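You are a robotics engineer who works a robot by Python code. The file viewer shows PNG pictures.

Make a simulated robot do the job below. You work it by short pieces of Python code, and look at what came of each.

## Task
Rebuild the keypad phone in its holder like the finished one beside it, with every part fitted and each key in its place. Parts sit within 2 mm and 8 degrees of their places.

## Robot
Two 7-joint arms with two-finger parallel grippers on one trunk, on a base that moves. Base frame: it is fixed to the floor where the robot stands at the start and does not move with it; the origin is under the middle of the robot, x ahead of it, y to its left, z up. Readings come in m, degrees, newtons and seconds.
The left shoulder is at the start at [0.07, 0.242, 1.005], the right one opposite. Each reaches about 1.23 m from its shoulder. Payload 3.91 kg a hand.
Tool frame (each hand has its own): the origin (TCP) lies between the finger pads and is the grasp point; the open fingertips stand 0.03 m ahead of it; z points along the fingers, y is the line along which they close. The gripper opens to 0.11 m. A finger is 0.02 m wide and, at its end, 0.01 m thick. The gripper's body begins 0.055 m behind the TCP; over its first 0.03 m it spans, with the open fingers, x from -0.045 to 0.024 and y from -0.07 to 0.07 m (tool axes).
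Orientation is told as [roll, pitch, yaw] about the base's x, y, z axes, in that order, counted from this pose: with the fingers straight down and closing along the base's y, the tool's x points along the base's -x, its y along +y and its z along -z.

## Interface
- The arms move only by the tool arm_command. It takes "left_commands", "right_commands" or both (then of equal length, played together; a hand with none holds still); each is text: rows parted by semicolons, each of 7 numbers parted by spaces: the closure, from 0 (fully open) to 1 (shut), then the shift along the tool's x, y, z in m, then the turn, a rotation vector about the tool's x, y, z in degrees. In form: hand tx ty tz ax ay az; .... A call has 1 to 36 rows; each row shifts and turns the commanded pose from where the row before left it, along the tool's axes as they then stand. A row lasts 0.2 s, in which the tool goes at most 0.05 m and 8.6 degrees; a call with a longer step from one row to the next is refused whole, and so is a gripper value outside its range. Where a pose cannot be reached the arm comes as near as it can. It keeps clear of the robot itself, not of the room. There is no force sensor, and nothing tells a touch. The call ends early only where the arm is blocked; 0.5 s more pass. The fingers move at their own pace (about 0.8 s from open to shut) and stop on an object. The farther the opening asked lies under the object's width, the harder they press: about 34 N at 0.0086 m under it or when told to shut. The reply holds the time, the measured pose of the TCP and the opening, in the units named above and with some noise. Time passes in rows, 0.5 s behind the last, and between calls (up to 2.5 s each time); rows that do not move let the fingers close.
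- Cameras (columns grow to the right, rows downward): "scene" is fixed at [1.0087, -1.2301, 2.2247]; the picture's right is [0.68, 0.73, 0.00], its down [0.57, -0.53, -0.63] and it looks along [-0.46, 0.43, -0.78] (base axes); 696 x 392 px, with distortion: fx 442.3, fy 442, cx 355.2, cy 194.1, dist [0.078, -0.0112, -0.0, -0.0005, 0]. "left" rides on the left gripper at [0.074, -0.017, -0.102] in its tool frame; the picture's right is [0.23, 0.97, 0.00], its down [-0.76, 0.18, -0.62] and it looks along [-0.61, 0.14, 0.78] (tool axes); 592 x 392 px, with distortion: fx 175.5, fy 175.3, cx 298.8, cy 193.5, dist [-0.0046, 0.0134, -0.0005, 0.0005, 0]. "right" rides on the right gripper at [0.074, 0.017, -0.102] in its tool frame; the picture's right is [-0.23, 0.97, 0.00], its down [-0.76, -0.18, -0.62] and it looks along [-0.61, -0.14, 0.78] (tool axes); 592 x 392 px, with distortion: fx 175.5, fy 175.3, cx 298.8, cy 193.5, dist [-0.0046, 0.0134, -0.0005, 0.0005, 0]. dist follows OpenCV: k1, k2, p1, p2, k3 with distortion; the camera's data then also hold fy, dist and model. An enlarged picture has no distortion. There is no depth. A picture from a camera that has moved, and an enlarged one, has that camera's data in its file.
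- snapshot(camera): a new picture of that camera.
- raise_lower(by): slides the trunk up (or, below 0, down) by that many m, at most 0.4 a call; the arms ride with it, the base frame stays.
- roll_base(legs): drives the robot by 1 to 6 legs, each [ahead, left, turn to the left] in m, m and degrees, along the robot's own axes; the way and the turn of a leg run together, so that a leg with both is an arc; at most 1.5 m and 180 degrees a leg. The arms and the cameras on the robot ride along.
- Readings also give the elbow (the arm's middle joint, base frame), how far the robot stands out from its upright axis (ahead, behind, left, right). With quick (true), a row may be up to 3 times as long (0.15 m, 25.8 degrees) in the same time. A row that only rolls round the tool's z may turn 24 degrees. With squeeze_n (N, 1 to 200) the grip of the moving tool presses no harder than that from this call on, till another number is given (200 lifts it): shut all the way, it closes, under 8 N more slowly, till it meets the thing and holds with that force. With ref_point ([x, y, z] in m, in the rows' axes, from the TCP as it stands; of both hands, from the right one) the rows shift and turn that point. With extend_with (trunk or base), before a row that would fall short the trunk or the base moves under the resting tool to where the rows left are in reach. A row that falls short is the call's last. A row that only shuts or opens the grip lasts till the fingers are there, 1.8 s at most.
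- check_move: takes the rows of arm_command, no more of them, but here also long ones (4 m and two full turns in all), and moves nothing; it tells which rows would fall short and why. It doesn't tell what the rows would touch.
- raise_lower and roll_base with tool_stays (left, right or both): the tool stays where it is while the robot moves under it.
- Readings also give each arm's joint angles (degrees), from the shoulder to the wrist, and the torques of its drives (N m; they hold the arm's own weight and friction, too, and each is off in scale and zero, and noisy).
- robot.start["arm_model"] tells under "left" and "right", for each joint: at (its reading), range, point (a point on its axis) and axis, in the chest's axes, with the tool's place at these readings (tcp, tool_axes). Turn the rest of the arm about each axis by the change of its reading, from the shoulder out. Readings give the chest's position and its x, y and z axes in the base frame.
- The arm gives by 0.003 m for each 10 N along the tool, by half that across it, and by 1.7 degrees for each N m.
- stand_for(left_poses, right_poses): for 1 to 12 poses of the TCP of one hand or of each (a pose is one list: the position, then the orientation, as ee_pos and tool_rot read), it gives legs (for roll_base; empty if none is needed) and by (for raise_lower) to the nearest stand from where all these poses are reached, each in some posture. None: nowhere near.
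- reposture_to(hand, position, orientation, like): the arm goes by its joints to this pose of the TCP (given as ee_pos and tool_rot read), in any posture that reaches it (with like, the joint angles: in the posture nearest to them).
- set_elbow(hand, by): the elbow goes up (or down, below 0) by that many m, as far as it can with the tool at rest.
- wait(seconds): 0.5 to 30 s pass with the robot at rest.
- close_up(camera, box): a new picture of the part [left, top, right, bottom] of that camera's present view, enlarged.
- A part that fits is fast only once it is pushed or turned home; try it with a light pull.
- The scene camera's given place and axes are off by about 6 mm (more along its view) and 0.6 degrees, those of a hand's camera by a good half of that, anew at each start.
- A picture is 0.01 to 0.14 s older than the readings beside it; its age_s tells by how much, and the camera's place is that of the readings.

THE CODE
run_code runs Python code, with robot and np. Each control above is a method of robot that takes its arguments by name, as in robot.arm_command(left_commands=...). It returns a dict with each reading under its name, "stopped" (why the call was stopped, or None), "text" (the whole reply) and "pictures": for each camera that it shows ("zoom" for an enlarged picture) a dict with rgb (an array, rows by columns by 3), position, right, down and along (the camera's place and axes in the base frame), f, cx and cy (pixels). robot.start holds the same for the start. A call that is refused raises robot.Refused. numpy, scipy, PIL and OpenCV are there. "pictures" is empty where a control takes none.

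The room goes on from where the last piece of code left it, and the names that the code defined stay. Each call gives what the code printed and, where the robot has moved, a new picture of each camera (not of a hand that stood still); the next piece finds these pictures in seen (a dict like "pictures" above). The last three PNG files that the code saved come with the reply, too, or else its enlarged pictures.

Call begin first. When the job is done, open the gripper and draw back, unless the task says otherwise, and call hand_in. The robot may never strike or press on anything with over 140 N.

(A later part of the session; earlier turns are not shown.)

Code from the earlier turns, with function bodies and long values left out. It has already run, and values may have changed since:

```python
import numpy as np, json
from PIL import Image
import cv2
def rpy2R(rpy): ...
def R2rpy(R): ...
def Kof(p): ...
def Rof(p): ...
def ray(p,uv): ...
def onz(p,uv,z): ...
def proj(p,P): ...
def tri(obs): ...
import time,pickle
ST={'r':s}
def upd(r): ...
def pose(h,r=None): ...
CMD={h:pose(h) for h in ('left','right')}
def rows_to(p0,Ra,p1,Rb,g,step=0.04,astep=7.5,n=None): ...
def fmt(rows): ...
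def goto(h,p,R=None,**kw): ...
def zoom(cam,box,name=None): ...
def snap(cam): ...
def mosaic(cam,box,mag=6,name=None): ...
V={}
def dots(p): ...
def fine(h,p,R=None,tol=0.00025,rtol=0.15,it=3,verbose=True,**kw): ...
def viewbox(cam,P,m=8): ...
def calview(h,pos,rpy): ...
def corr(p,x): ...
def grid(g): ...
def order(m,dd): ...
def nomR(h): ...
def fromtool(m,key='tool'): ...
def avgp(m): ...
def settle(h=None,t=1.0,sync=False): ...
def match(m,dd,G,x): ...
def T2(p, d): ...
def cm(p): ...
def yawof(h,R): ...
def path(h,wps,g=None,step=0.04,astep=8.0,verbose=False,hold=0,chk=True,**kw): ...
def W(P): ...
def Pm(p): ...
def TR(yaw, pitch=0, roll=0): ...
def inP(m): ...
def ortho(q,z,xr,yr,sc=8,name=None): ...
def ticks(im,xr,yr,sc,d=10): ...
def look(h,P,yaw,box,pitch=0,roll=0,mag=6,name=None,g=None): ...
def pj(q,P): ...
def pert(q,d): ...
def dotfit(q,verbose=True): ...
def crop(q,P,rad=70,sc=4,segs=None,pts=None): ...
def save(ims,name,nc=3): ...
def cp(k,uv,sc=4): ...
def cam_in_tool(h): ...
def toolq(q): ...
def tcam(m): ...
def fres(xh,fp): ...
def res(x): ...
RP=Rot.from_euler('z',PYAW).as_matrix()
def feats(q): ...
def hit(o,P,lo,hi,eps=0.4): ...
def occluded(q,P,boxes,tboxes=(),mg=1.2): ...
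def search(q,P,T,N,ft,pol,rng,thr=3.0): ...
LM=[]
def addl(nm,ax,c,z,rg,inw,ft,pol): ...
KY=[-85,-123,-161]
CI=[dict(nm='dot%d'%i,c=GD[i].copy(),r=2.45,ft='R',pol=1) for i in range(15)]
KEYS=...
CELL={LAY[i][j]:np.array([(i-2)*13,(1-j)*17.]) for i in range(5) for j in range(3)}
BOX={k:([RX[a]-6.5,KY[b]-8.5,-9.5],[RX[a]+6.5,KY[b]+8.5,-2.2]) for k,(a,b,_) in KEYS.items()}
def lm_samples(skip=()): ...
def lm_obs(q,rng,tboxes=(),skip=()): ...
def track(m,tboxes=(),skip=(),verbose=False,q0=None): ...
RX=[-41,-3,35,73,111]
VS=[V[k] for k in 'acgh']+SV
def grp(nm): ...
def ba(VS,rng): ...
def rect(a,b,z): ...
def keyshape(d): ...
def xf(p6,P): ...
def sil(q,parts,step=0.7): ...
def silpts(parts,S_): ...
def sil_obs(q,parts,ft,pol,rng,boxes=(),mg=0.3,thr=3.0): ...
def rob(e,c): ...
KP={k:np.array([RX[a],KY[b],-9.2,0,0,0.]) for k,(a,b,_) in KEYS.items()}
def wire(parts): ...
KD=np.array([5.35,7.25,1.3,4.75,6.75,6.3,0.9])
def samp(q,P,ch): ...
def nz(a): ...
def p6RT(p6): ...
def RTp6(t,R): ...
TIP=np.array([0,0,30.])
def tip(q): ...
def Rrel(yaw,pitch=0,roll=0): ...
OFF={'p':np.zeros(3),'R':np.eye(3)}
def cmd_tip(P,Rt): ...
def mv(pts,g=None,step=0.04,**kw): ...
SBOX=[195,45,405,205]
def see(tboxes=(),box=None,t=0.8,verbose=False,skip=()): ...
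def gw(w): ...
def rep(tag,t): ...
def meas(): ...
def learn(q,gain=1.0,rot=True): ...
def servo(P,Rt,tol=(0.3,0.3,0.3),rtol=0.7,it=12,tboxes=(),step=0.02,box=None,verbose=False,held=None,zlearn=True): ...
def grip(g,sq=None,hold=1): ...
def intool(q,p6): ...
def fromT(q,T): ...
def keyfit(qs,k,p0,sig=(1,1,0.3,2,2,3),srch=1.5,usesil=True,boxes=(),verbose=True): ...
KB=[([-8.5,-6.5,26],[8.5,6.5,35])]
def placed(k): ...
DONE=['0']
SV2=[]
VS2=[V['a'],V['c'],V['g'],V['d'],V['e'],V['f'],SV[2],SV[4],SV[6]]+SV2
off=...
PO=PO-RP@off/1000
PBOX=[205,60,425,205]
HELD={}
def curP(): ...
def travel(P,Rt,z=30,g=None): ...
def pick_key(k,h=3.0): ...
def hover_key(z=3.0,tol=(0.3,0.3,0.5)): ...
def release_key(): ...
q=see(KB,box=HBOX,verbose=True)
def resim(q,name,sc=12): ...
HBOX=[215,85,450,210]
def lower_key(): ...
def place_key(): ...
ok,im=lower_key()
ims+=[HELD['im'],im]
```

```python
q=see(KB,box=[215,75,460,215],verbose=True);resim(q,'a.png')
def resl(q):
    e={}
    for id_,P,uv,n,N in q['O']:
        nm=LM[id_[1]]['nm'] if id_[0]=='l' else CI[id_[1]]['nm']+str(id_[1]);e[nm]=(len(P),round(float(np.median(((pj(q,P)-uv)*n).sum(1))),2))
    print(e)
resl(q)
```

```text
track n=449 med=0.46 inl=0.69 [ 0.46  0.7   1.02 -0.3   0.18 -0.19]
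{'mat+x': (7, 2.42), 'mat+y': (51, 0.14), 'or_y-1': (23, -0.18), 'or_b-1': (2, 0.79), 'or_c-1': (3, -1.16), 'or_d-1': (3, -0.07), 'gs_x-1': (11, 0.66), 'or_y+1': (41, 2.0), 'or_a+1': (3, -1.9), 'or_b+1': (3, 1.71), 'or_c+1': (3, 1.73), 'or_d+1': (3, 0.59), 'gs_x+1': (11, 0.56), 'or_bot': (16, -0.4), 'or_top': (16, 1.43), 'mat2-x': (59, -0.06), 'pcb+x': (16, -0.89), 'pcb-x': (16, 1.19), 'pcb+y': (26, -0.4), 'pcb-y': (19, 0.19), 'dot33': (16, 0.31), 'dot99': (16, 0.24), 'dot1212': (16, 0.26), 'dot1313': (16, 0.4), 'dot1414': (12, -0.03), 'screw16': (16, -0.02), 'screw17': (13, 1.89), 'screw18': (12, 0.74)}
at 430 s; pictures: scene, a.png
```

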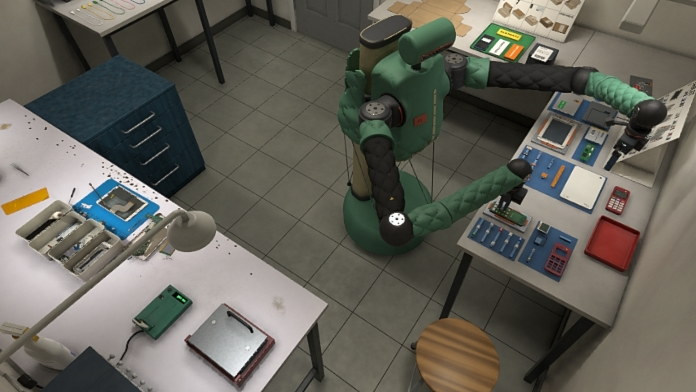

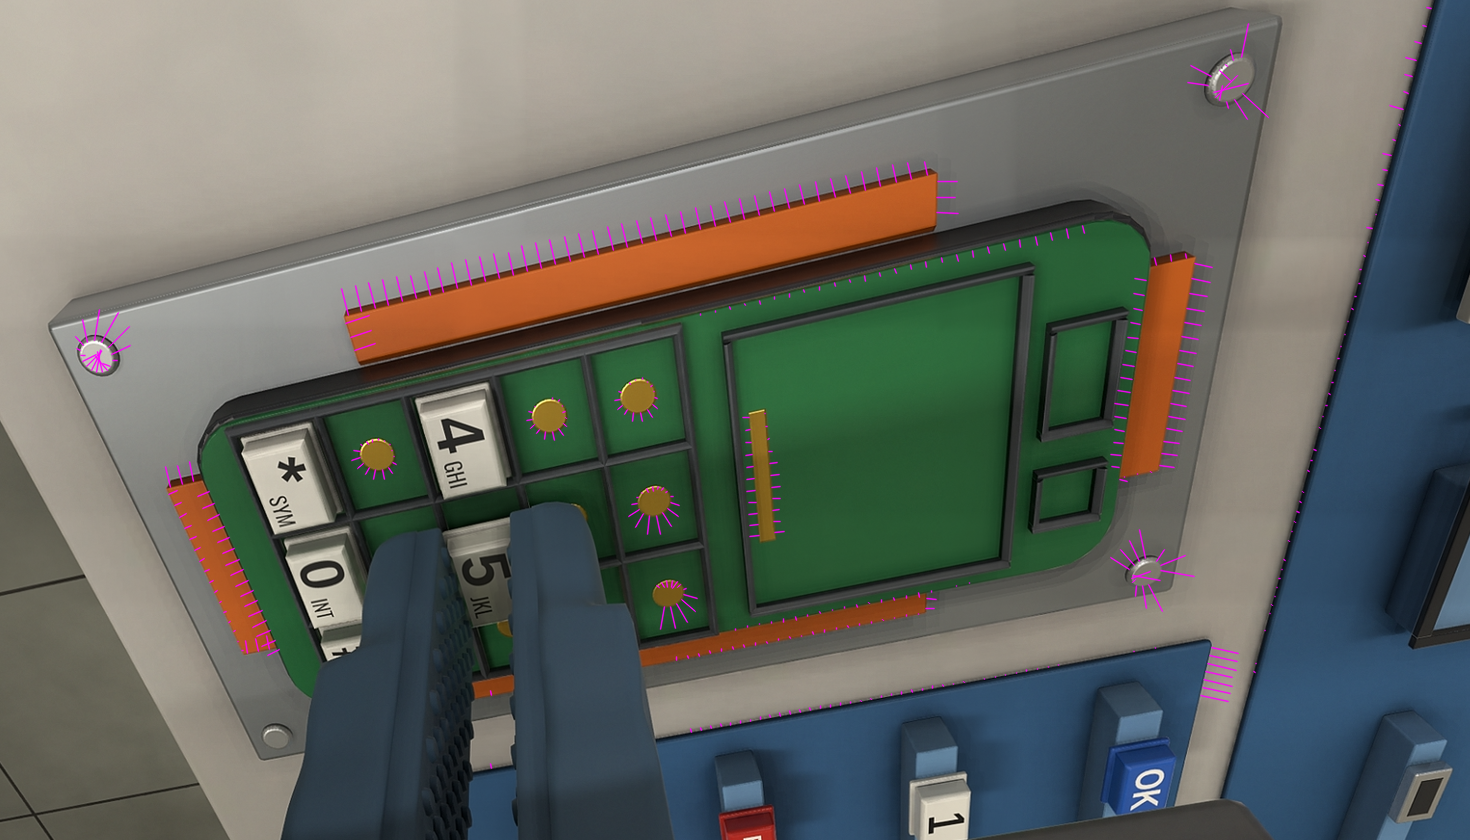

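```python
for l in LM:
    l['c2']=l['c'];l['z2']=l['z']-(0.9 if l['nm'].startswith('mat') else 0)
def lm_samples(q,skip=()):
    out=[]
    for k,l in enumerate(LM):
        if l['nm'].startswith(tuple(skip)): continue
        s_=np.concatenate([np.linspace(a,b,max(2,int((b-a)/2)+1)) for a,b in l['rg']]);ax=l['ax']
        sv=(q['position'][1-ax]-l['c'])*l['inw']<0 and not l['nm'].startswith('gs')
        P=np.zeros((len(s_),3));P[:,ax]=s_;P[:,1-ax]=l['c2' if sv else 'c'];P[:,2]=l['z2' if sv else 'z']
        T=np.zeros_like(P);T[:,ax]=1;N=np.zeros_like(P);N[:,1-ax]=l['inw']
        out.append((('l',k,int(sv)),P,T,N,l['ft'],l['pol']))
    for k,c in enumerate(CI):
        if k>=15 or c['nm'].startswith(tuple(skip)): continue
        a=np.arange(16)*np.pi/8;U=np.stack([np.cos(a),np.sin(a),0*a],1)
        out.append((('c',k,0),c['c']+c['r']*U,np.stack([-np.sin(a),np.cos(a),0*a],1),-U,c['ft'],c['pol']))
    return out
def lm_obs(q,rng,tboxes=(),skip=()):
    S_=lm_samples(q,skip);allP=np.vstack([s_[1] for s_ in S_]);occ=occluded(q,allP,q.get('BOX',BOX).values(),tboxes or q.get('tb',()));i=0;O=[]
    for id_,P,T,N,ft,pol in S_:
        v=~occ[i:i+len(P)];i+=len(P)
        if not v.any(): continue
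        ok,uv,n=search(q,P[v],T[v],N[v],ft,pol,rng)
        if ok.sum()>=2: O.append((id_,P[v][ok],uv[ok],n[ok],N[v][ok]))
    return O
B0={k:v for k,v in BOX.items() if not(k.startswith('p') and k[1:] in KEYS)}
for k,(a,b,_) in KEYS.items(): B0[k]=([RX[a]-6.5,KY[b]-8.5,-9.5],[RX[a]+6.5,KY[b]+8.5,-2.2])
for m in VS+VS2+SV2: m['BOX']=B0
for m in SV2: m['BOX']={**B0,'p0':BOX['p0']}
RAW=lambda q:{k:v for k,v in q.items()}
def see(tboxes=(),box=None,t=0.8,verbose=False,skip=()):
    if t: settle(t=t)
    m=mosaic('right',box or SBOX,6);m['BOX']=dict(BOX);m['tb']=tboxes;LAST['m']=m
    return track(m,tboxes,skip,verbose)
LAST={}
VS3=[]
q=see(KB,box=[200,70,480,215]);VS3.append(LAST['m'])
for P in([-20,-15,25],[20,17,22],[26,-17,22],[-26,17,22],[70,0,22],[0,0,22]):
    mv([(P,Rrel(-90))],step=0.015);q=see(KB,box=[170,70,480,215]);VS3.append(LAST['m'])
def ba2(VS,rng,iters=4):
    qs=[track(m) for m in VS];qp=[inP(m) for m in VS];Os=[lm_obs(q,rng) for q in qs];ds=[q['d'].copy() for q in qs]
    nl=len(LM);groups=sorted({grp(l['nm']) for l in LM});gi={g:i for i,g in enumerate(groups)}
    o1=2*nl;o2=o1+2*len(groups);o4=o2+1;o5=o4+6*len(VS);x=np.zeros(o5+3)
    for v,d in enumerate(ds): x[o4+6*v:o4+6*v+6]=d
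    for it in range(iters):
        H=np.zeros((len(x),len(x)));b=np.zeros(len(x));es=[]
        for v,O in enumerate(Os):
            sl=slice(o4+6*v,o4+6*v+6);q=pert(qp[v],x[sl])
            for (t,k,sv),P,uv,n,N in O:
                P=P.copy()
                if t=='l': l=LM[k];ix=[2*k+sv,o1+2*gi[grp(l['nm'])]+sv];P[:,1-l['ax']]+=x[ix[0]];P[:,2]+=x[ix[1]]
                else: ix=[o2];P-=N*x[o2]
                u=pj(q,P);e=((u-uv)*n).sum(1);G=np.stack([((pj(q,P+0.01*a)-u)*n).sum(1)/0.01 for a in np.eye(3)],1)
                Jl=G[:,[1-l['ax'],2]] if t=='l' else -(G*N).sum(1,keepdims=True)
                J=np.c_[Jl,-G,-np.cross(P-q['position'],G)*np.pi/180];ix=ix+list(range(sl.start,sl.stop))
                w=1/(1+(e/0.8)**2)*(min(1,12/len(e)) if t=='l' else 1.5)
                H[np.ix_(ix,ix)]+=J.T@(J*w[:,None]);b[ix]+=J.T@(w*e);es.append(e)
            for a in range(3):
                i,j=sl.start+a,o5+a;w=1/0.6**2;r_=x[i]-x[j];H[i,i]+=w;H[j,j]+=w;H[i,j]-=w;H[j,i]-=w;b[i]+=w*r_;b[j]-=w*r_
                i=sl.start+3+a;w=1/0.1**2;H[i,i]+=w;b[i]+=w*x[i]
        H[np.arange(o4),np.arange(o4)]+=4;b[:o4]+=4*x[:o4]
        x-=np.linalg.solve(H,b)
    for k,l in enumerate(LM):
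        g=gi[grp(l['nm'])];l['c']+=x[2*k];l['c2']+=x[2*k+1];l['z']+=x[o1+2*g];l['z2']+=x[o1+2*g+1]
    for c in CI[:15]: c['r']+=x[o2]
    print('med',np.median(np.abs(np.concatenate(es))),'off',x[o5:],'mean rot',x[o4:o5].reshape(-1,6)[:,3:].mean(0));return x[o5:]
ALLV=VS+[V['d'],V['e'],V['f']]+SV2+VS3
for rng in(6,4,2.5): off=ba2(ALLV,rng)
print([(l['nm'],*[round(float(l[a]),2) for a in('c','z','c2','z2')]) for l in LM])
for m in VS3: q=track(m,verbose=True)
resl(q);resim(q,'a.png')
```

```text
med 0.1741766377128066 off [0.2071 0.212  0.3086] mean rot [-0.0194  0.0509 -0.0855]
med 0.17327410275650001 off [0.2111 0.2193 0.3227] mean rot [-0.0208  0.0498 -0.0845]
med 0.17245881517242656 off [0.2101 0.2205 0.3245] mean rot [-0.0211  0.0491 -0.0846]
[('mat-x', -57.88, -19.52, -57.88, -20.49), ('mat+x', 128.13, -19.52, 128.08, -20.49), ('mat+y', -65.11, -19.52, -65.11, -20.49), ('mat-y', -181.08, -19.52, -181.1, -20.49), ('rail0-1', -44.88, -9.29, -44.86, -9.15), ('rail0+1', -36.93, -9.29, -37.29, -9.15), ('rail0e', -71.15, -9.29, -71.11, -9.15), ('rail1-1', -6.87, -9.29, -6.82, -9.15), ('rail1+1', 1.03, -9.29, 0.77, -9.15), ('rail1e', -71.15, -9.29, -71.14, -9.15), ('rail2-1', 31.12, -9.29, 31.15, -9.15), ('rail2+1', 38.97, -9.29, 38.71, -9.15), ('rail2e', -71.14, -9.29, -71.12, -9.15), ('rail3-1', 69.14, -9.29, 69.15, -9.15), ('rail3+1', 77.0, -9.29, 76.73, -9.15), ('rail3e', -71.13, -9.29, -71.13, -9.15), ('rail4-1', 107.16, -9.29, 107.17, -9.15), ('rail4+1', 115.05, -9.29, 114.74, -9.15), ('rail4e', -71.14, -9.29, -71.1, -9.15), ('or_y-1', -35.42, -5.98, -35.48, -5.96), ('or_a-1', -13.0, -5.98, -12.99, -5.96), ('or_b-1', 69.19, -5.98, 69.13, -5.96), ('or_c-1', -16.38, -5.98, -16.51, -5.96), ('or_d-1', -16.46, -5.98, -16.5, -5.96), ('gs_x-1', 41.38, 0.0, 41.41, 0.02), ('or_y+1',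 35.39, -5.98, 35.55, -5.96), ('or_a+1', -12.73, -5.98, -13.06, -5.96), ('or_b+1', 69.3, -5.98, 69.12, -5.96), ('or_c+1', 16.39, -5.98, 16.67, -5.96), ('or_d+1', 16.46, -5.98, 16.52, -5.96), ('gs_x+1', 43.63, 0.0, 43.61, 0.02), ('or_bot', -48.17, -5.98, -48.39, -5.96), ('or_top', 104.58, -5.98, 104.54, -5.96), ('mat2-x', 138.16, -19.49, 138.22, -20.46), ('mat2+x', 288.18, -19.49, 287.99, -20.46), ('mat2+y', 49.98, -19.49, 49.95, -20.46), ('mat2-y', -170.08, -19.49, -170.09, -20.46), ('railB+y', 20.93, -9.27, 20.9, -9.13), ('railB-y', 13.03, -9.27, 13.12, -9.13), ('railB+x', 268.06, -9.27, 267.65, -9.13), ('railB-x', 228.18, -9.27, 228.22, -9.13), ('railS+x', 171.07, -9.27, 170.83, -9.13), ('railS-x', 165.18, -9.27, 165.2, -9.13), ('pcb+x', 95.59, -0.46, 95.57, 0.1), ('pcb-x', -39.5, -0.46, -39.34, 0.1), ('pcb+y', 26.71, -0.46, 26.58, 0.1), ('pcb-y', -26.78, -0.46, -26.62, 0.1)]
track n=407 med=0.21 inl=0.97 [ 0.43  0.39  0.92 -0.21  0.18 -0.15]
track n=565 med=0.25 inl=0.96 [ 0.89  0.96 -0.07 -0.22  0.2  -0.16]
track n=344 med=0.16 inl=1.00 [ 1.07  0.77  0.13 -0.21  0.18 -0.12]
track n=541 med=0.19 inl=1.00 [ 0.92  1.12  0.59 -0.24  0.23 -0.1 ]
track n=433 med=0.21 inl=0.90 [ 0.66  0.42  0.49 -0.2   0.16 -0.12]
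track n=512 med=0.17 inl=0.97 [-0.05  0.53  0.78 -0.19  0.17 -0.19]
track n=472 med=0.21 inl=0.99 [ 0.86  1.68 -0.22 -0.23  0.19 -0.21]
{'mat+x': (11, 0.07), 'mat+y': (49, 0.13), 'rail2-1': (3, -0.21), 'rail2+1': (3, 0.24), 'rail2e': (3, 0.44), 'rail3-1': (3, -0.07), 'rail3+1': (3, -0.04), 'rail3e': (3, 0.52), 'rail4-1': (3, -0.09), 'rail4+1': (3, -0.1), 'rail4e': (3, 0.49), 'or_y-1': (23, -0.46), 'or_b-1': (2, 0.3), 'or_c-1': (3, -0.3), 'or_d-1': (3, -0.15), 'gs_x-1': (11, 0.43), 'or_y+1': (41, 0.12), 'or_a+1': (3, -0.24), 'or_b+1': (3, 0.23), 'or_c+1': (3, -0.12), 'or_d+1': (3, 0.01), 'gs_x+1': (11, 0.38), 'or_bot': (16, -0.32), 'or_top': (16, 0.24), 'mat2-x': (65, -0.03), 'pcb+x': (16, -0.31), 'pcb-x': (17, 0.24), 'pcb+y': (26, -0.21), 'pcb-y': (26, 0.38), 'dot33': (16, 0.19), 'dot44': (7, 0.09), 'dot77': (8, -0.02), 'dot99': (16, 0.13), 'dot1010': (7, -0.04), 'dot1212': (16, 0.19), 'dot1313': (16, 0.31), 'dot1414': (11, 0.46)}
at 443 s; pictures: scene, right, a.png
```

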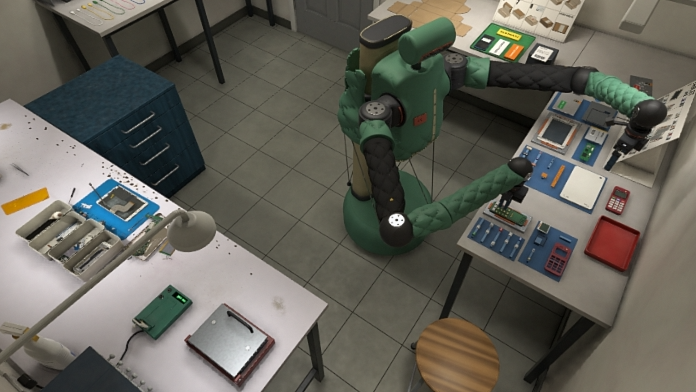

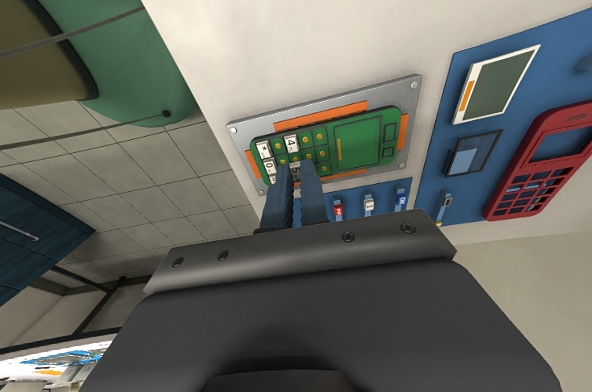

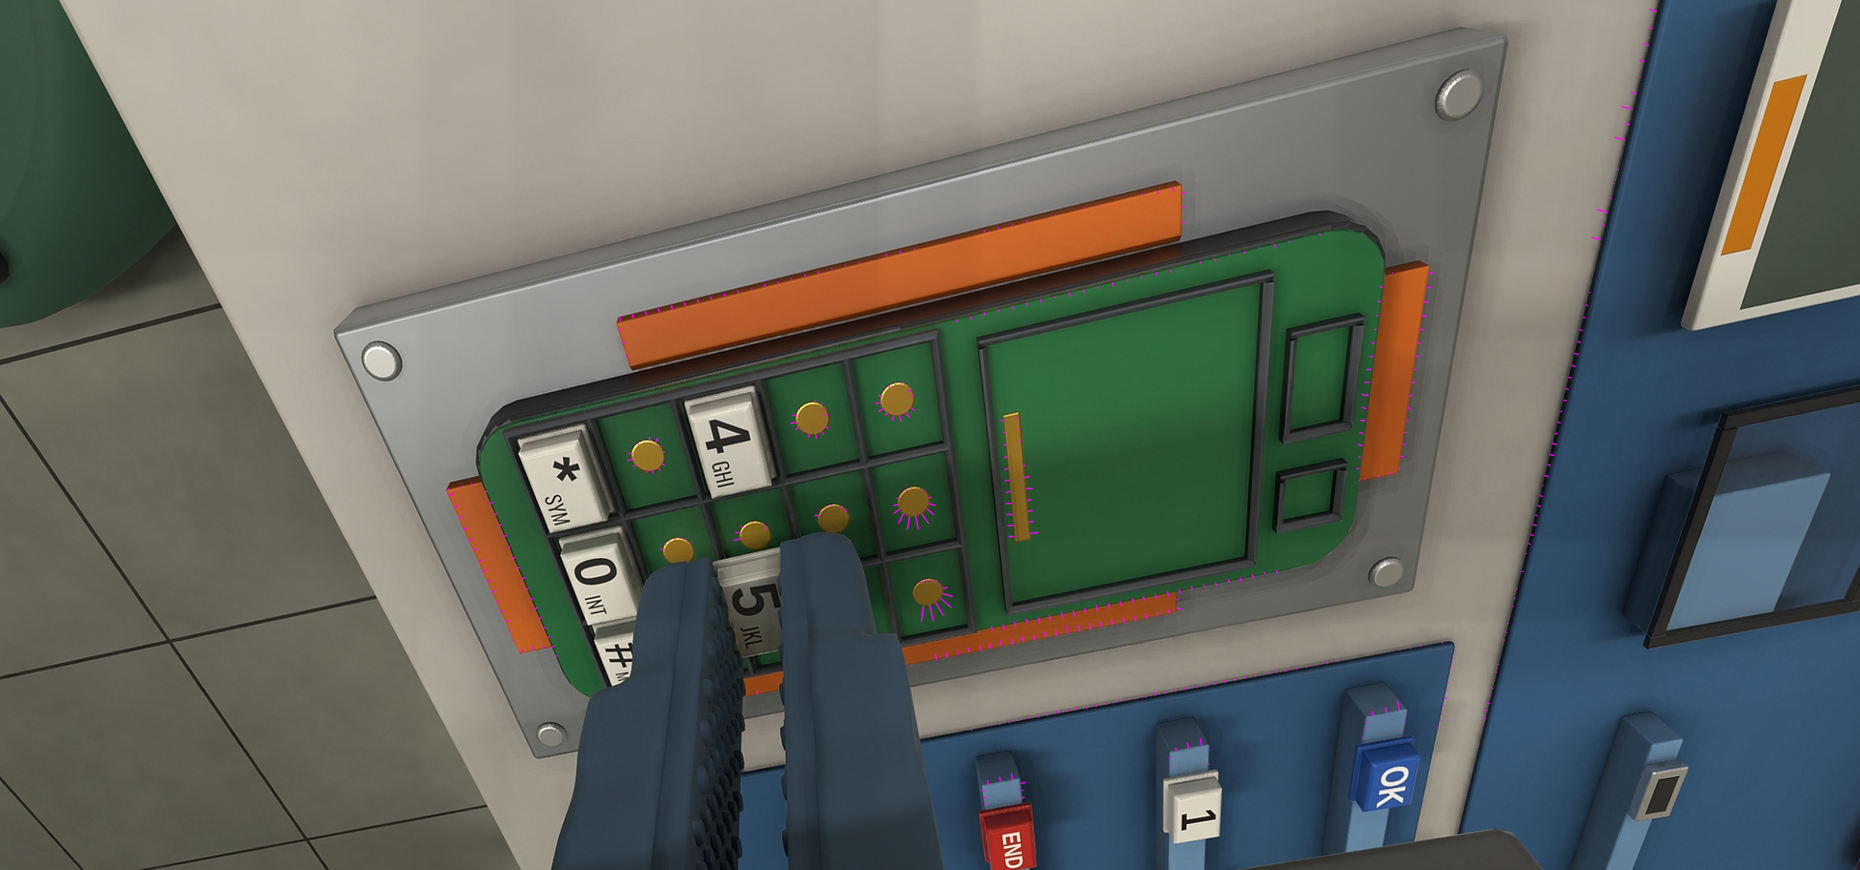

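```python
HBOX=[200,85,460,210]
ims=[]
ok,im=place_key();ims+=[HELD['im'],im];save(ims,'a.png',4)
assert ok
for k in('6','CALL'):
    print('==',k);t=time.time();pick_key(k);ok,im=place_key();ims+=[HELD['im'],im];save(ims,'a.png',4);print(time.time()-t)
    if not ok: break
```

```text
servo 1 err [-0.06 -0.45 -0.1 ] [-0.33 -0.25  0.09] fit n=402 med=0.24 inl=0.98 d [0.1 1.2 0.5]
 key 5 [-0.09 -0.45  8.9  -0.28  0.23  0.22] ncc [0.974]
 servo 1 err [ 0.04 -0.08  0.46] [-0.33 -0.27  0.09] fit n=394 med=0.26 inl=0.97 d [ 1.9  0.3 -0.4]
 servo 3 err [-0.19  0.14  0.08] [-0.25 -0.24  0.04] fit n=388 med=0.31 inl=0.91 d [ 1.7 -0.3 -0.1]
 key 5 [-0.19  0.14  0.58 -0.16  0.29  0.1 ] ncc [0.973]
 key 5 [-0.14  0.11 -0.28 -0.05  0.08 -0.12] ncc [0.992]
5 SEATED
== 6
 servo 0 err [-0.44  0.39  0.18] [-0.06 -0.27  0.14] fit n=395 med=0.10 inl=0.99 d [ 0.5 -0.2  0.4]
 key 6 [  -2.91 -123.08   -9.15    0.05   -0.06   -0.09] ncc [0.989]
 servo 6 err [-0.05  0.28 -0.08] [-0.05 -0.28  0.14] fit n=377 med=0.11 inl=0.97 d [-0.5  1.1  0.4]
 key 6 [  -2.88 -123.42   -9.15    0.16    0.09   -0.15] ncc [0.971]
 gripped w 0.0088 tip z -6.23 -6.46 in tool [-0.4693 -0.1017 32.6933]
 key 6 [  -2.42 -123.36   13.29    0.15    0.08   -0.11] ncc [0.979]
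 lifted, in tool [-0.4679 -0.0955 32.6935] 0.0088
 servo 1 err [-0.07  0.11  0.04] [ 0.01 -0.25 -0.  ] fit n=471 med=0.23 inl=0.94 d [ 0.9  0.7 -0.1]
 key 6 [ -0.1  -16.88   9.04   0.33   0.06  -0.24] ncc [0.978]
 servo 0 err [0.34 0.13 0.24] [ 0.   -0.27  0.  ] fit n=468 med=0.25 inl=0.93 d [1.3 1.  0.5]
 servo 1 err [ 0.24 -0.16 -0.42] [ 0.15 -0.37  0.07] fit n=460 med=0.32 inl=0.88 d [ 0.6 -0.1  0.9]
 key 6 [  0.22 -17.16   0.08   0.54  -0.09  -0.16] ncc [0.98]
 key 6 [  0.22 -17.11  -0.24  -0.     0.06  -0.  ] ncc [0.992]
6 SEATED
179.26357293128967
== CALL
 servo 0 err [ 0.43 -0.99 -0.82] [ 0.17 -0.34  0.14] fit n=270 med=0.12 inl=1.00 d [0.2 0.4 0.4]
 key CALL [ -40.98 -161.16   -9.15   -0.02   -0.04    0.03] ncc [0.983]
 servo 8 err [-0.14 -0.02 -0.21] [ 0.19 -0.34  0.13] fit n=259 med=0.15 inl=1.00 d [1.6 0.3 0. ]
 key CALL [ -40.94 -161.13   -9.15   -0.37    0.03    0.07] ncc [0.981]
 gripped w 0.0092 tip z -6.36 -6.16 in tool [-0.0979 -0.2623 32.984 ]
 key CALL [ -41.2  -161.89   13.15   -0.35    0.01    0.11] ncc [0.974]
 lifted, in tool [-0.1021 -0.2595 32.9841] 0.0092
 servo 0 err [-0.09 -0.14 -0.63] [ 0.03 -0.18  0.11] fit n=242 med=0.16 inl=1.00 d [0.6 0.7 0.3]
 key CALL [25.86 16.85  8.37 -0.54  0.33  0.07] ncc [0.974]
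 servo 0 err [-0.31 -0.24 -0.29] [ 0.06 -0.19  0.11] fit n=238 med=0.15 inl=0.99 d [ 0.5  0.9 -0.4]
 servo 0 err [ 0.18  0.28 -0.12] [ 0.06 -0.21  0.11] fit n=234 med=0.21 inl=0.81 d [ 0.4  0.5 -0.5]
 key CALL [26.17 17.27  0.38 -0.55  0.46  0.1 ] ncc [0.974]
 key CALL [26.07 17.02 -0.05  0.35 -0.13 -0.  ] ncc [0.994]
CALL SEATED
175.2850787639618
at 515 s; pictures: scene, right, a.png
```

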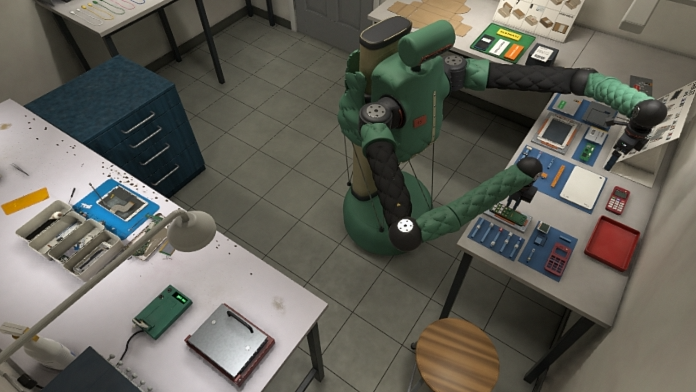

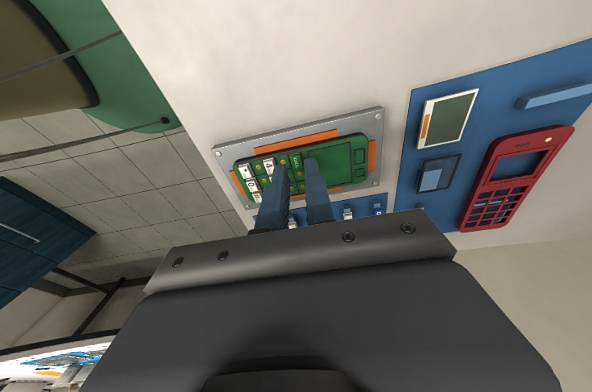

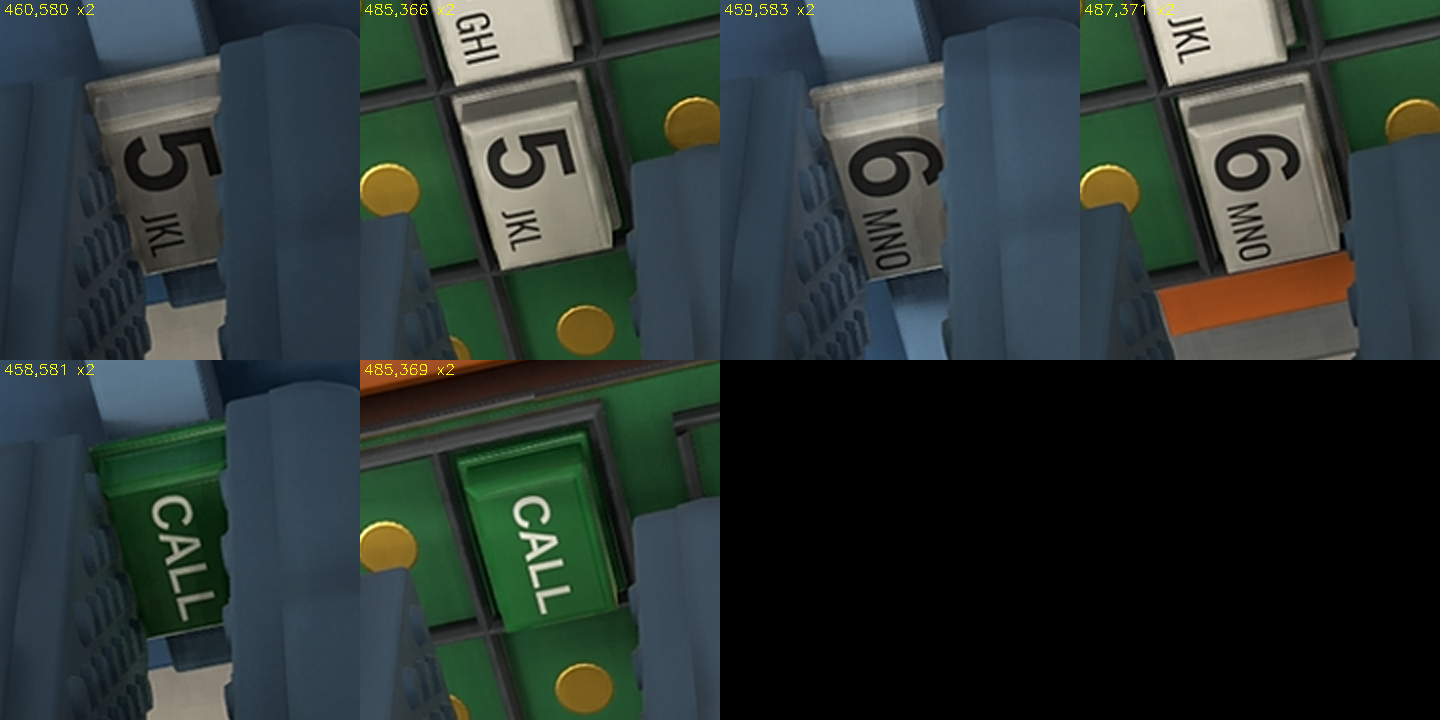

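```python
ims=[]
for k in('OK','END'):
    print('==',k);t=time.time();pick_key(k);ok,im=place_key();ims+=[HELD['im'],im];save(ims,'a.png',4);print(time.time()-t)
    if not ok: break
```

```text
== OK
 servo 1 err [-0.06 -0.87  0.26] [ 0.14 -0.21  0.13] fit n=231 med=0.19 inl=0.92 d [ 0.4 -0.4  1.5]
 key OK [111.31 -84.97  -9.15   0.01  -0.01   0.1 ] ncc [0.997]
 servo 1 err [ 0.08 -0.53 -0.16] [ 0.18 -0.2   0.13] fit n=204 med=0.20 inl=0.92 d [0.3 0.1 1.5]
 key OK [111.05 -84.22  -9.15  -0.22  -0.12  -0.01] ncc [0.983]
 gripped w 0.0082 tip z -6.31 -6.46 in tool [ 1.2829  0.0774 32.6841]
Traceback (most recent call last):
  File "code41", line 4, in <module>
    print('==',k);t=time.time();pick_key(k);ok,im=place_key();ims+=[HELD['im'],im];save(ims,'a.png',4);print(time.time()-t)
                                ~~~~~~~~^^^
  File "code35", line 22, in pick_key
    assert 0.0083<w<0.0098 and c>0.85
           ^^^^^^^^^^^^^^^^^^^^^^^^^^
AssertionError
at 524 s; pictures: scene, right, 2690_zoom.png, 2691_zoom.png, 2692_zoom.png
```

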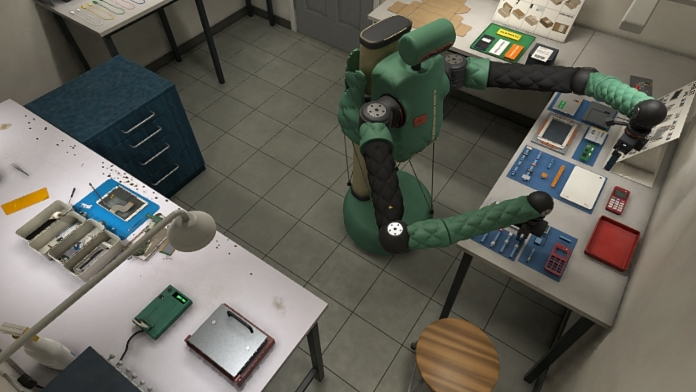

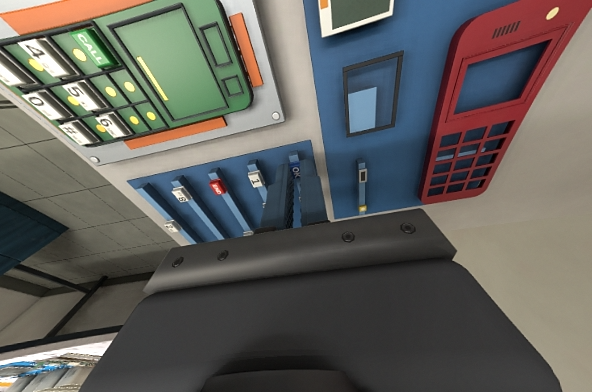

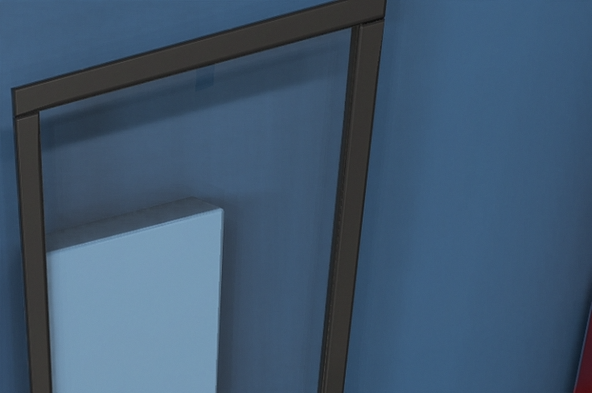

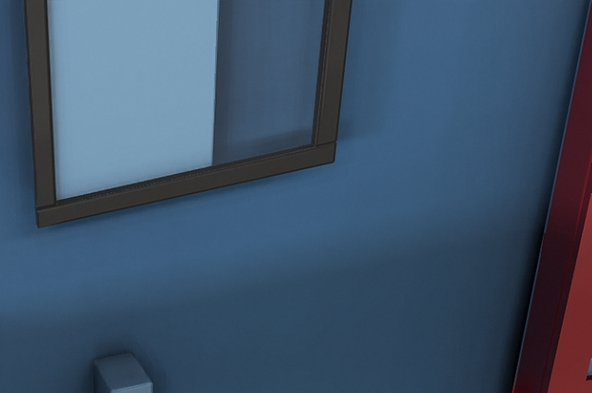

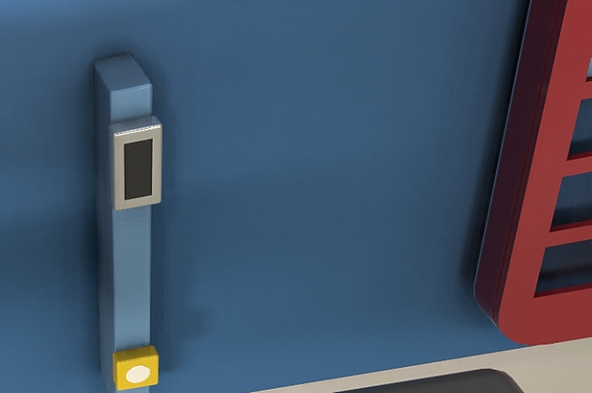

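```python
k='OK';K=KP[k].copy();K[2]=-9.15;Rt=Rrel(-90)
q=see(KB,box=PBOX,verbose=True);p,c=keyfit(q,k,K,sig=(1,1,0.02,1,1,3));KT=intool(q,p);print(KT[0],tip(q)[0])
p2,c=keyfit(q,k,K,sig=(1,1,2,3,3,3))
im=crop(q,K[:3]+[0,0,4],90,3)
del BOX[k]
mv([(K[:3]+[0,0,8],Rt,0.003),(K[:3]+[0,0,25],Rt,0.01)])
q=see(KB,box=PBOX);p,c=keyfit(q,k,fromT(q,KT),sig=(1,1,0.02,1,1,3));K2=intool(q,p);print(' lifted, in tool',K2[0],ST['r']['right_width'])
HELD.update(k=k,KT=K2,im=crop(q,p[:3]+[0,0,4],90,2))
save([im,crop(q,p[:3]+[0,0,4],90,3,wire([xf(p,P) for P in keyshape(KD)]))],'a.png',2)
```

```text
track n=228 med=0.21 inl=0.93 [ 0.3   0.1   0.83  0.1   0.12 -0.15]
 key OK [111.05 -84.24  -9.15  -0.21  -0.09  -0.  ] ncc [0.983]
[ 1.2851  0.075  32.6813] [110.969  -85.511   -6.4647]
 key OK [110.98 -84.75  -9.9   -0.86  -0.38   0.07] ncc [0.983]
 key OK [110.47 -84.39  13.17  -0.41  -0.15   0.01] ncc [0.977]
 lifted, in tool [ 1.2678  0.0758 32.6818] 0.0082
at 527 s; pictures: scene, right, a.png
```

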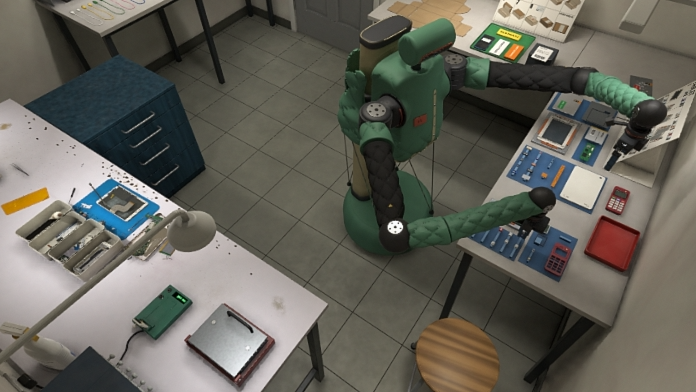

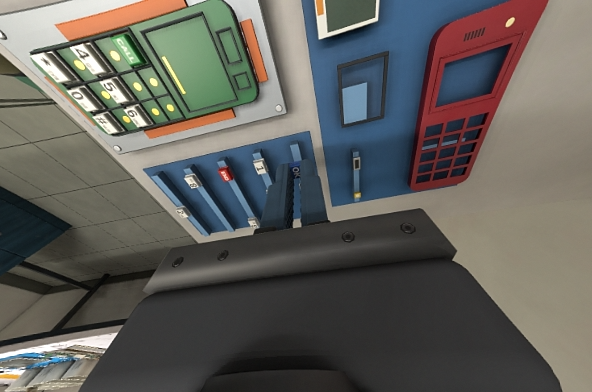

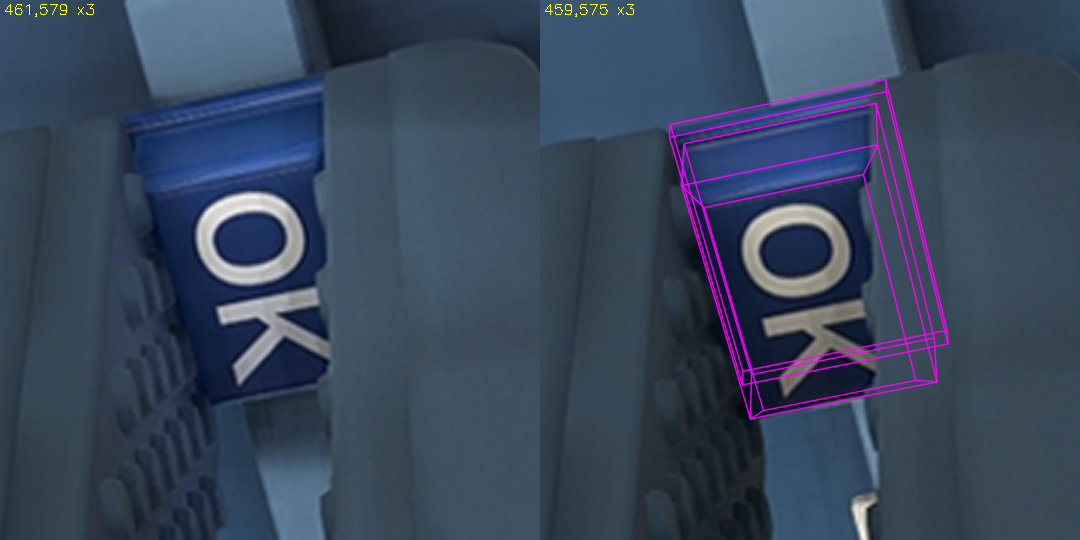

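```python
def pick_key(k,h=3.0):
    Rt=Rrel(-270 if KEYS[k][2] else -90);K=KP[k].copy();K[2]=-9.15
    travel(K[:3]+[0,0,14],Rt,g=gw(18))
    q=servo(K[:3]+[0,0,12],Rt,tol=(1,1,1),box=PBOX)
    p,c=keyfit(q,k,K,sig=(1,1,0.02,0.2,0.2,3));assert c>0.9 and np.abs(p[:2]-K[:2]).max()<0.6
    q=servo(K[:3]+[0,0,h],Rt,tol=(0.35,0.5,0.25),box=PBOX,step=0.004)
    p,c=keyfit(q,k,K,sig=(1,1,0.02,0.2,0.2,3))
    z0=tip(q)[0];w=grip(1.0,5);q=see(t=0.8,box=PBOX);w=ST['r']['right_width']
    p,c=keyfit(q,k,K,sig=(1,1,0.02,1,1,3));KT=intool(q,p);print(' gripped w',w,'tip',np.round(z0,2),np.round(tip(q)[0],2),'in tool',KT[0])
    im=crop(q,K[:3]+[0,0,4],90,2)
    assert 0.0077<w<0.0101 and c>0.85
    del BOX[k]
    mv([(K[:3]+[0,0,8],Rt,0.003),(K[:3]+[0,0,25],Rt,0.01)])
    q=see(KB,box=PBOX);p,c=keyfit(q,k,fromT(q,KT),sig=(1,1,0.02,1,1,3));K2=intool(q,p);print(' lifted, in tool',K2[0],ST['r']['right_width'])
    HELD.update(k=k,KT=K2,im=im)
    assert c>0.85 and np.abs(K2[0]-KT[0]).max()<0.3
HELD['KT']=(HELD['KT'][0]+[-0.13,0,0.2],HELD['KT'][1])
ims=[]
ok,im=place_key();ims+=[HELD['im'],im];save(ims,'a.png',4)
assert ok
for k in('END',):
    print('==',k);t=time.time();pick_key(k);ok,im=place_key();ims+=[HELD['im'],im];save(ims,'a.png',4);print(time.time()-t)
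Image.fromarray(LAST['m']['rgb']).save('b.png')
```

```text
servo 1 err [-0.34 -0.04  0.69] [ 0.02 -0.1   0.09] fit n=338 med=0.38 inl=0.80 d [ 0.3  0.7 -0.4]
 key OK [25.61 -0.04  9.69 -0.25  0.03  0.1 ] ncc [0.988]
 servo 1 err [ 0.31 -0.28 -0.12] [ 0.01 -0.1   0.08] fit n=329 med=0.39 inl=0.78 d [1.  0.1 0.1]
 servo 0 err [0.34 0.16 0.29] [ 0.05 -0.15  0.07] fit n=320 med=0.43 inl=0.82 d [0.5 0.3 0.5]
 key OK [26.33  0.15  0.79 -0.26  0.01  0.12] ncc [0.984]
 key OK [26.1   0.18 -0.02  0.74  0.07  0.75] ncc [0.997]
OK SEATED
== END
 servo 0 err [ 0.44  0.61 -0.78] [ 0.08 -0.13  0.12] fit n=497 med=0.19 inl=0.88 d [0.1 0.4 0.1]
 key END [ 35.07 -84.93  -9.15   0.    -0.04   0.04] ncc [0.996]
 servo 5 err [-0.17  0.35  0.08] [ 0.1  -0.15  0.13] fit n=444 med=0.19 inl=0.89 d [1.4 0.2 0.9]
 key END [ 35.06 -84.93  -9.15  -0.01  -0.02   0.11] ncc [0.995]
 key END [ 34.46 -84.34  -9.15   0.14  -0.25   0.21] ncc [0.974]
 gripped w 0.0088 tip [ 34.85 -84.65  -6.07] [ 34.56 -84.36  -6.51] in tool [ 0.0113 -0.1243 32.6367]
 key END [ 34.8  -84.85  13.85   0.14  -0.41   0.23] ncc [0.965]
 lifted, in tool [ 0.0172 -0.0989 32.6373] 0.0088
 servo 2 err [ 0.01 -0.48  0.69] [ 0.03 -0.18  0.07] fit n=435 med=0.35 inl=0.85 d [ 1.3  0.9 -0.5]
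 key END [ 25.99 -17.47   9.69   0.31  -0.32   0.23] ncc [0.974]
 servo 1 err [ 0.08 -0.13  0.53] [ 0.03 -0.18  0.06] fit n=418 med=0.31 inl=0.90 d [ 0.8 -0.  -0.4]
 servo 1 err [ 0.1  -0.31 -0.24] [-0.07 -0.23  0.07] fit n=410 med=0.25 inl=0.83 d [ 0.3  0.4 -0.1]
 key END [ 26.1  -17.31   0.26   0.24  -0.42   0.24] ncc [0.976]
 key END [ 26.16 -16.8    0.04   0.46  -0.23  -0.1 ] ncc [0.994]
END SEATED
190.81685495376587
at 569 s; pictures: scene, right, a.png, b.png
```

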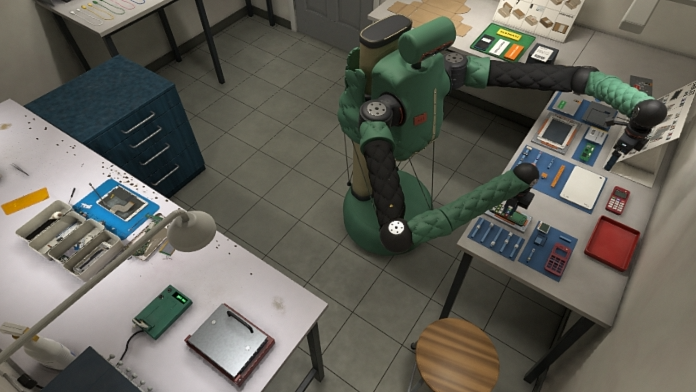

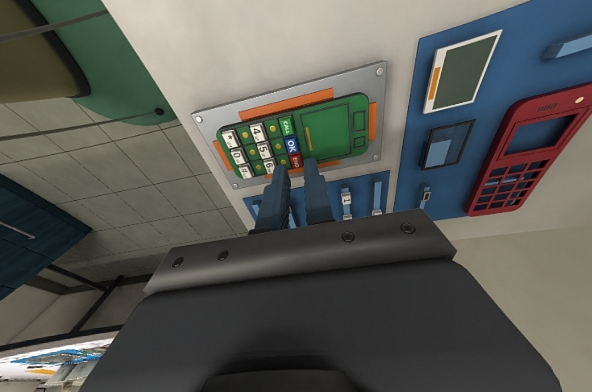

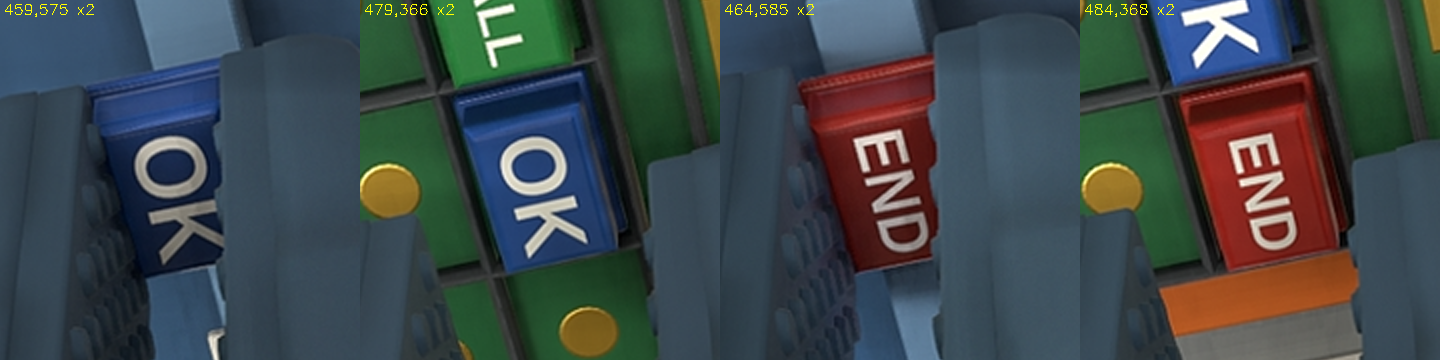

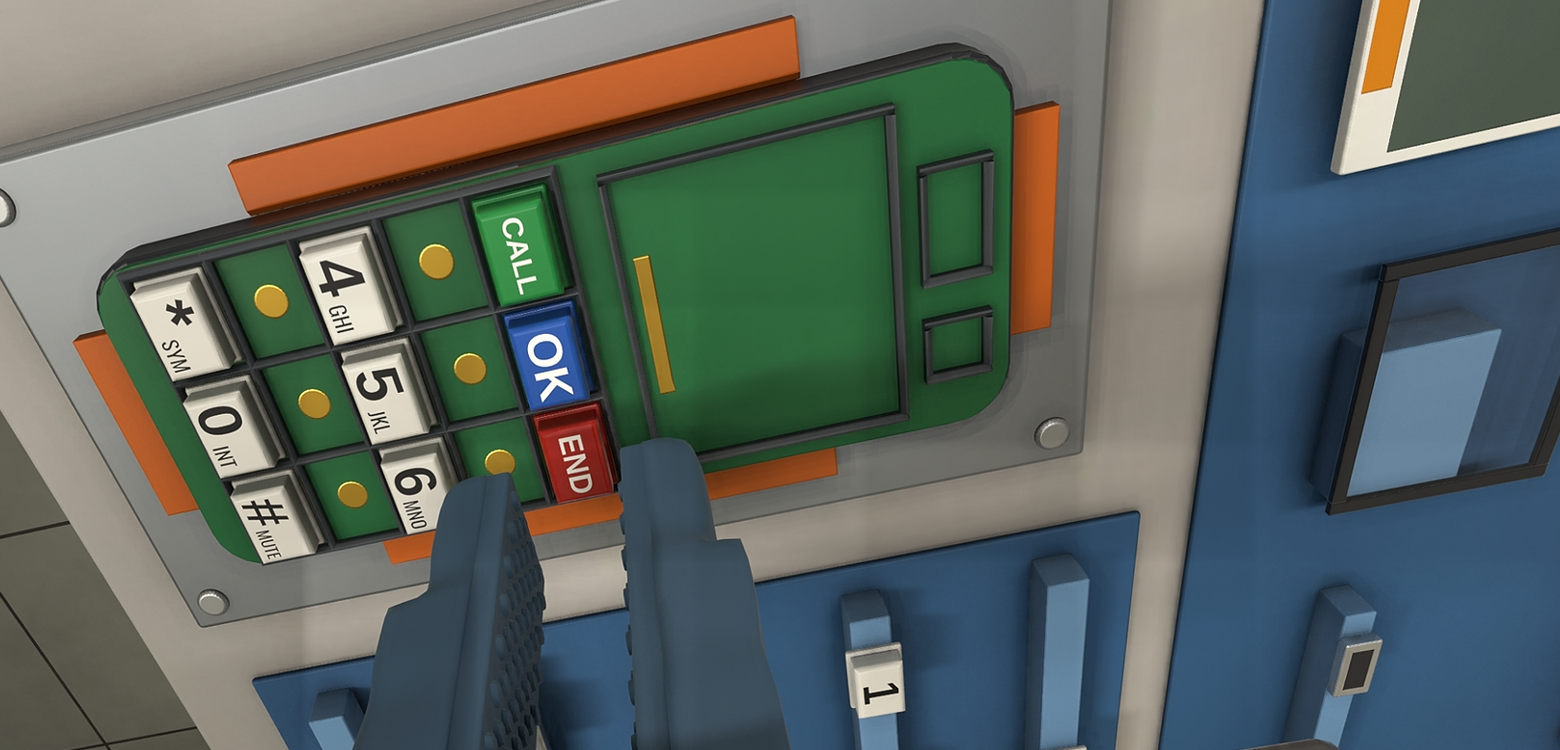

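```python
k='9';pick_key(k,3.7)
KT=HELD['KT'];hh=KT[0][2]-30;print('h',hh)
zb=7.0-hh
q=hover_key(zb,(0.3,0.3,0.35));print(tip(q)[0])
for i in range(3):
    grip(1.0,hold=2);q=see(KB,box=HBOX);print('after zero rows',tip(q)[0])
p,c=keyfit(q,k,fromT(q,HELD['KT']),sig=(1,1,0.02,1,1,3))
save([crop(q,np.r_[CELL[k],4],130,3)],'a.png',1)
```

```text
servo 0 err [0.04 0.27 0.1 ] [-0.12 -0.23  0.12] fit n=476 med=0.13 inl=1.00 d [-0.2 -0.   0.5]
 key 9 [  73.2  -123.14   -9.15    0.01   -0.02   -0.04] ncc [0.995]
 servo 1 err [-0.18 -0.35 -0.04] [-0.11 -0.23  0.13] fit n=453 med=0.16 inl=1.00 d [ 0.8 -0.   0.7]
 key 9 [  73.2  -123.14   -9.15    0.02   -0.02   -0.08] ncc [0.992]
 key 9 [  72.55 -123.35   -9.15    0.21    0.09   -0.44] ncc [0.975]
 gripped w 0.0087 tip [  72.97 -123.53   -5.49] [  72.57 -123.27   -5.69] in tool [-0.0847 -0.0221 33.4601]
 key 9 [  73.13 -123.32   12.18    0.25    0.11   -0.38] ncc [0.981]
 lifted, in tool [-0.0779 -0.0187 33.4601] 0.0087
h 3.460064682028353
 servo 1 err [-0.34  0.36 -0.53] [-0.02 -0.24  0.23] fit n=443 med=0.31 inl=0.75 d [-0.7  0.4  0.7]
 key 9 [-13.37 -16.63   8.47   0.44   0.09  -0.19] ncc [0.977]
 servo 2 err [0.02 0.07 0.16] [-0.03 -0.25  0.22] fit n=423 med=0.32 inl=0.74 d [-0.7  0.6 -0.1]
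[-12.9387 -16.8656   7.164 ]
after zero rows [-12.9498 -16.8366   7.1349]
after zero rows [-12.9425 -16.8503   7.1537]
after zero rows [-12.9378 -16.8381   7.1592]
 key 9 [-12.99 -16.9    3.7    0.44   0.15  -0.07] ncc [0.975]
at 591 s; pictures: scene, right, a.png
```

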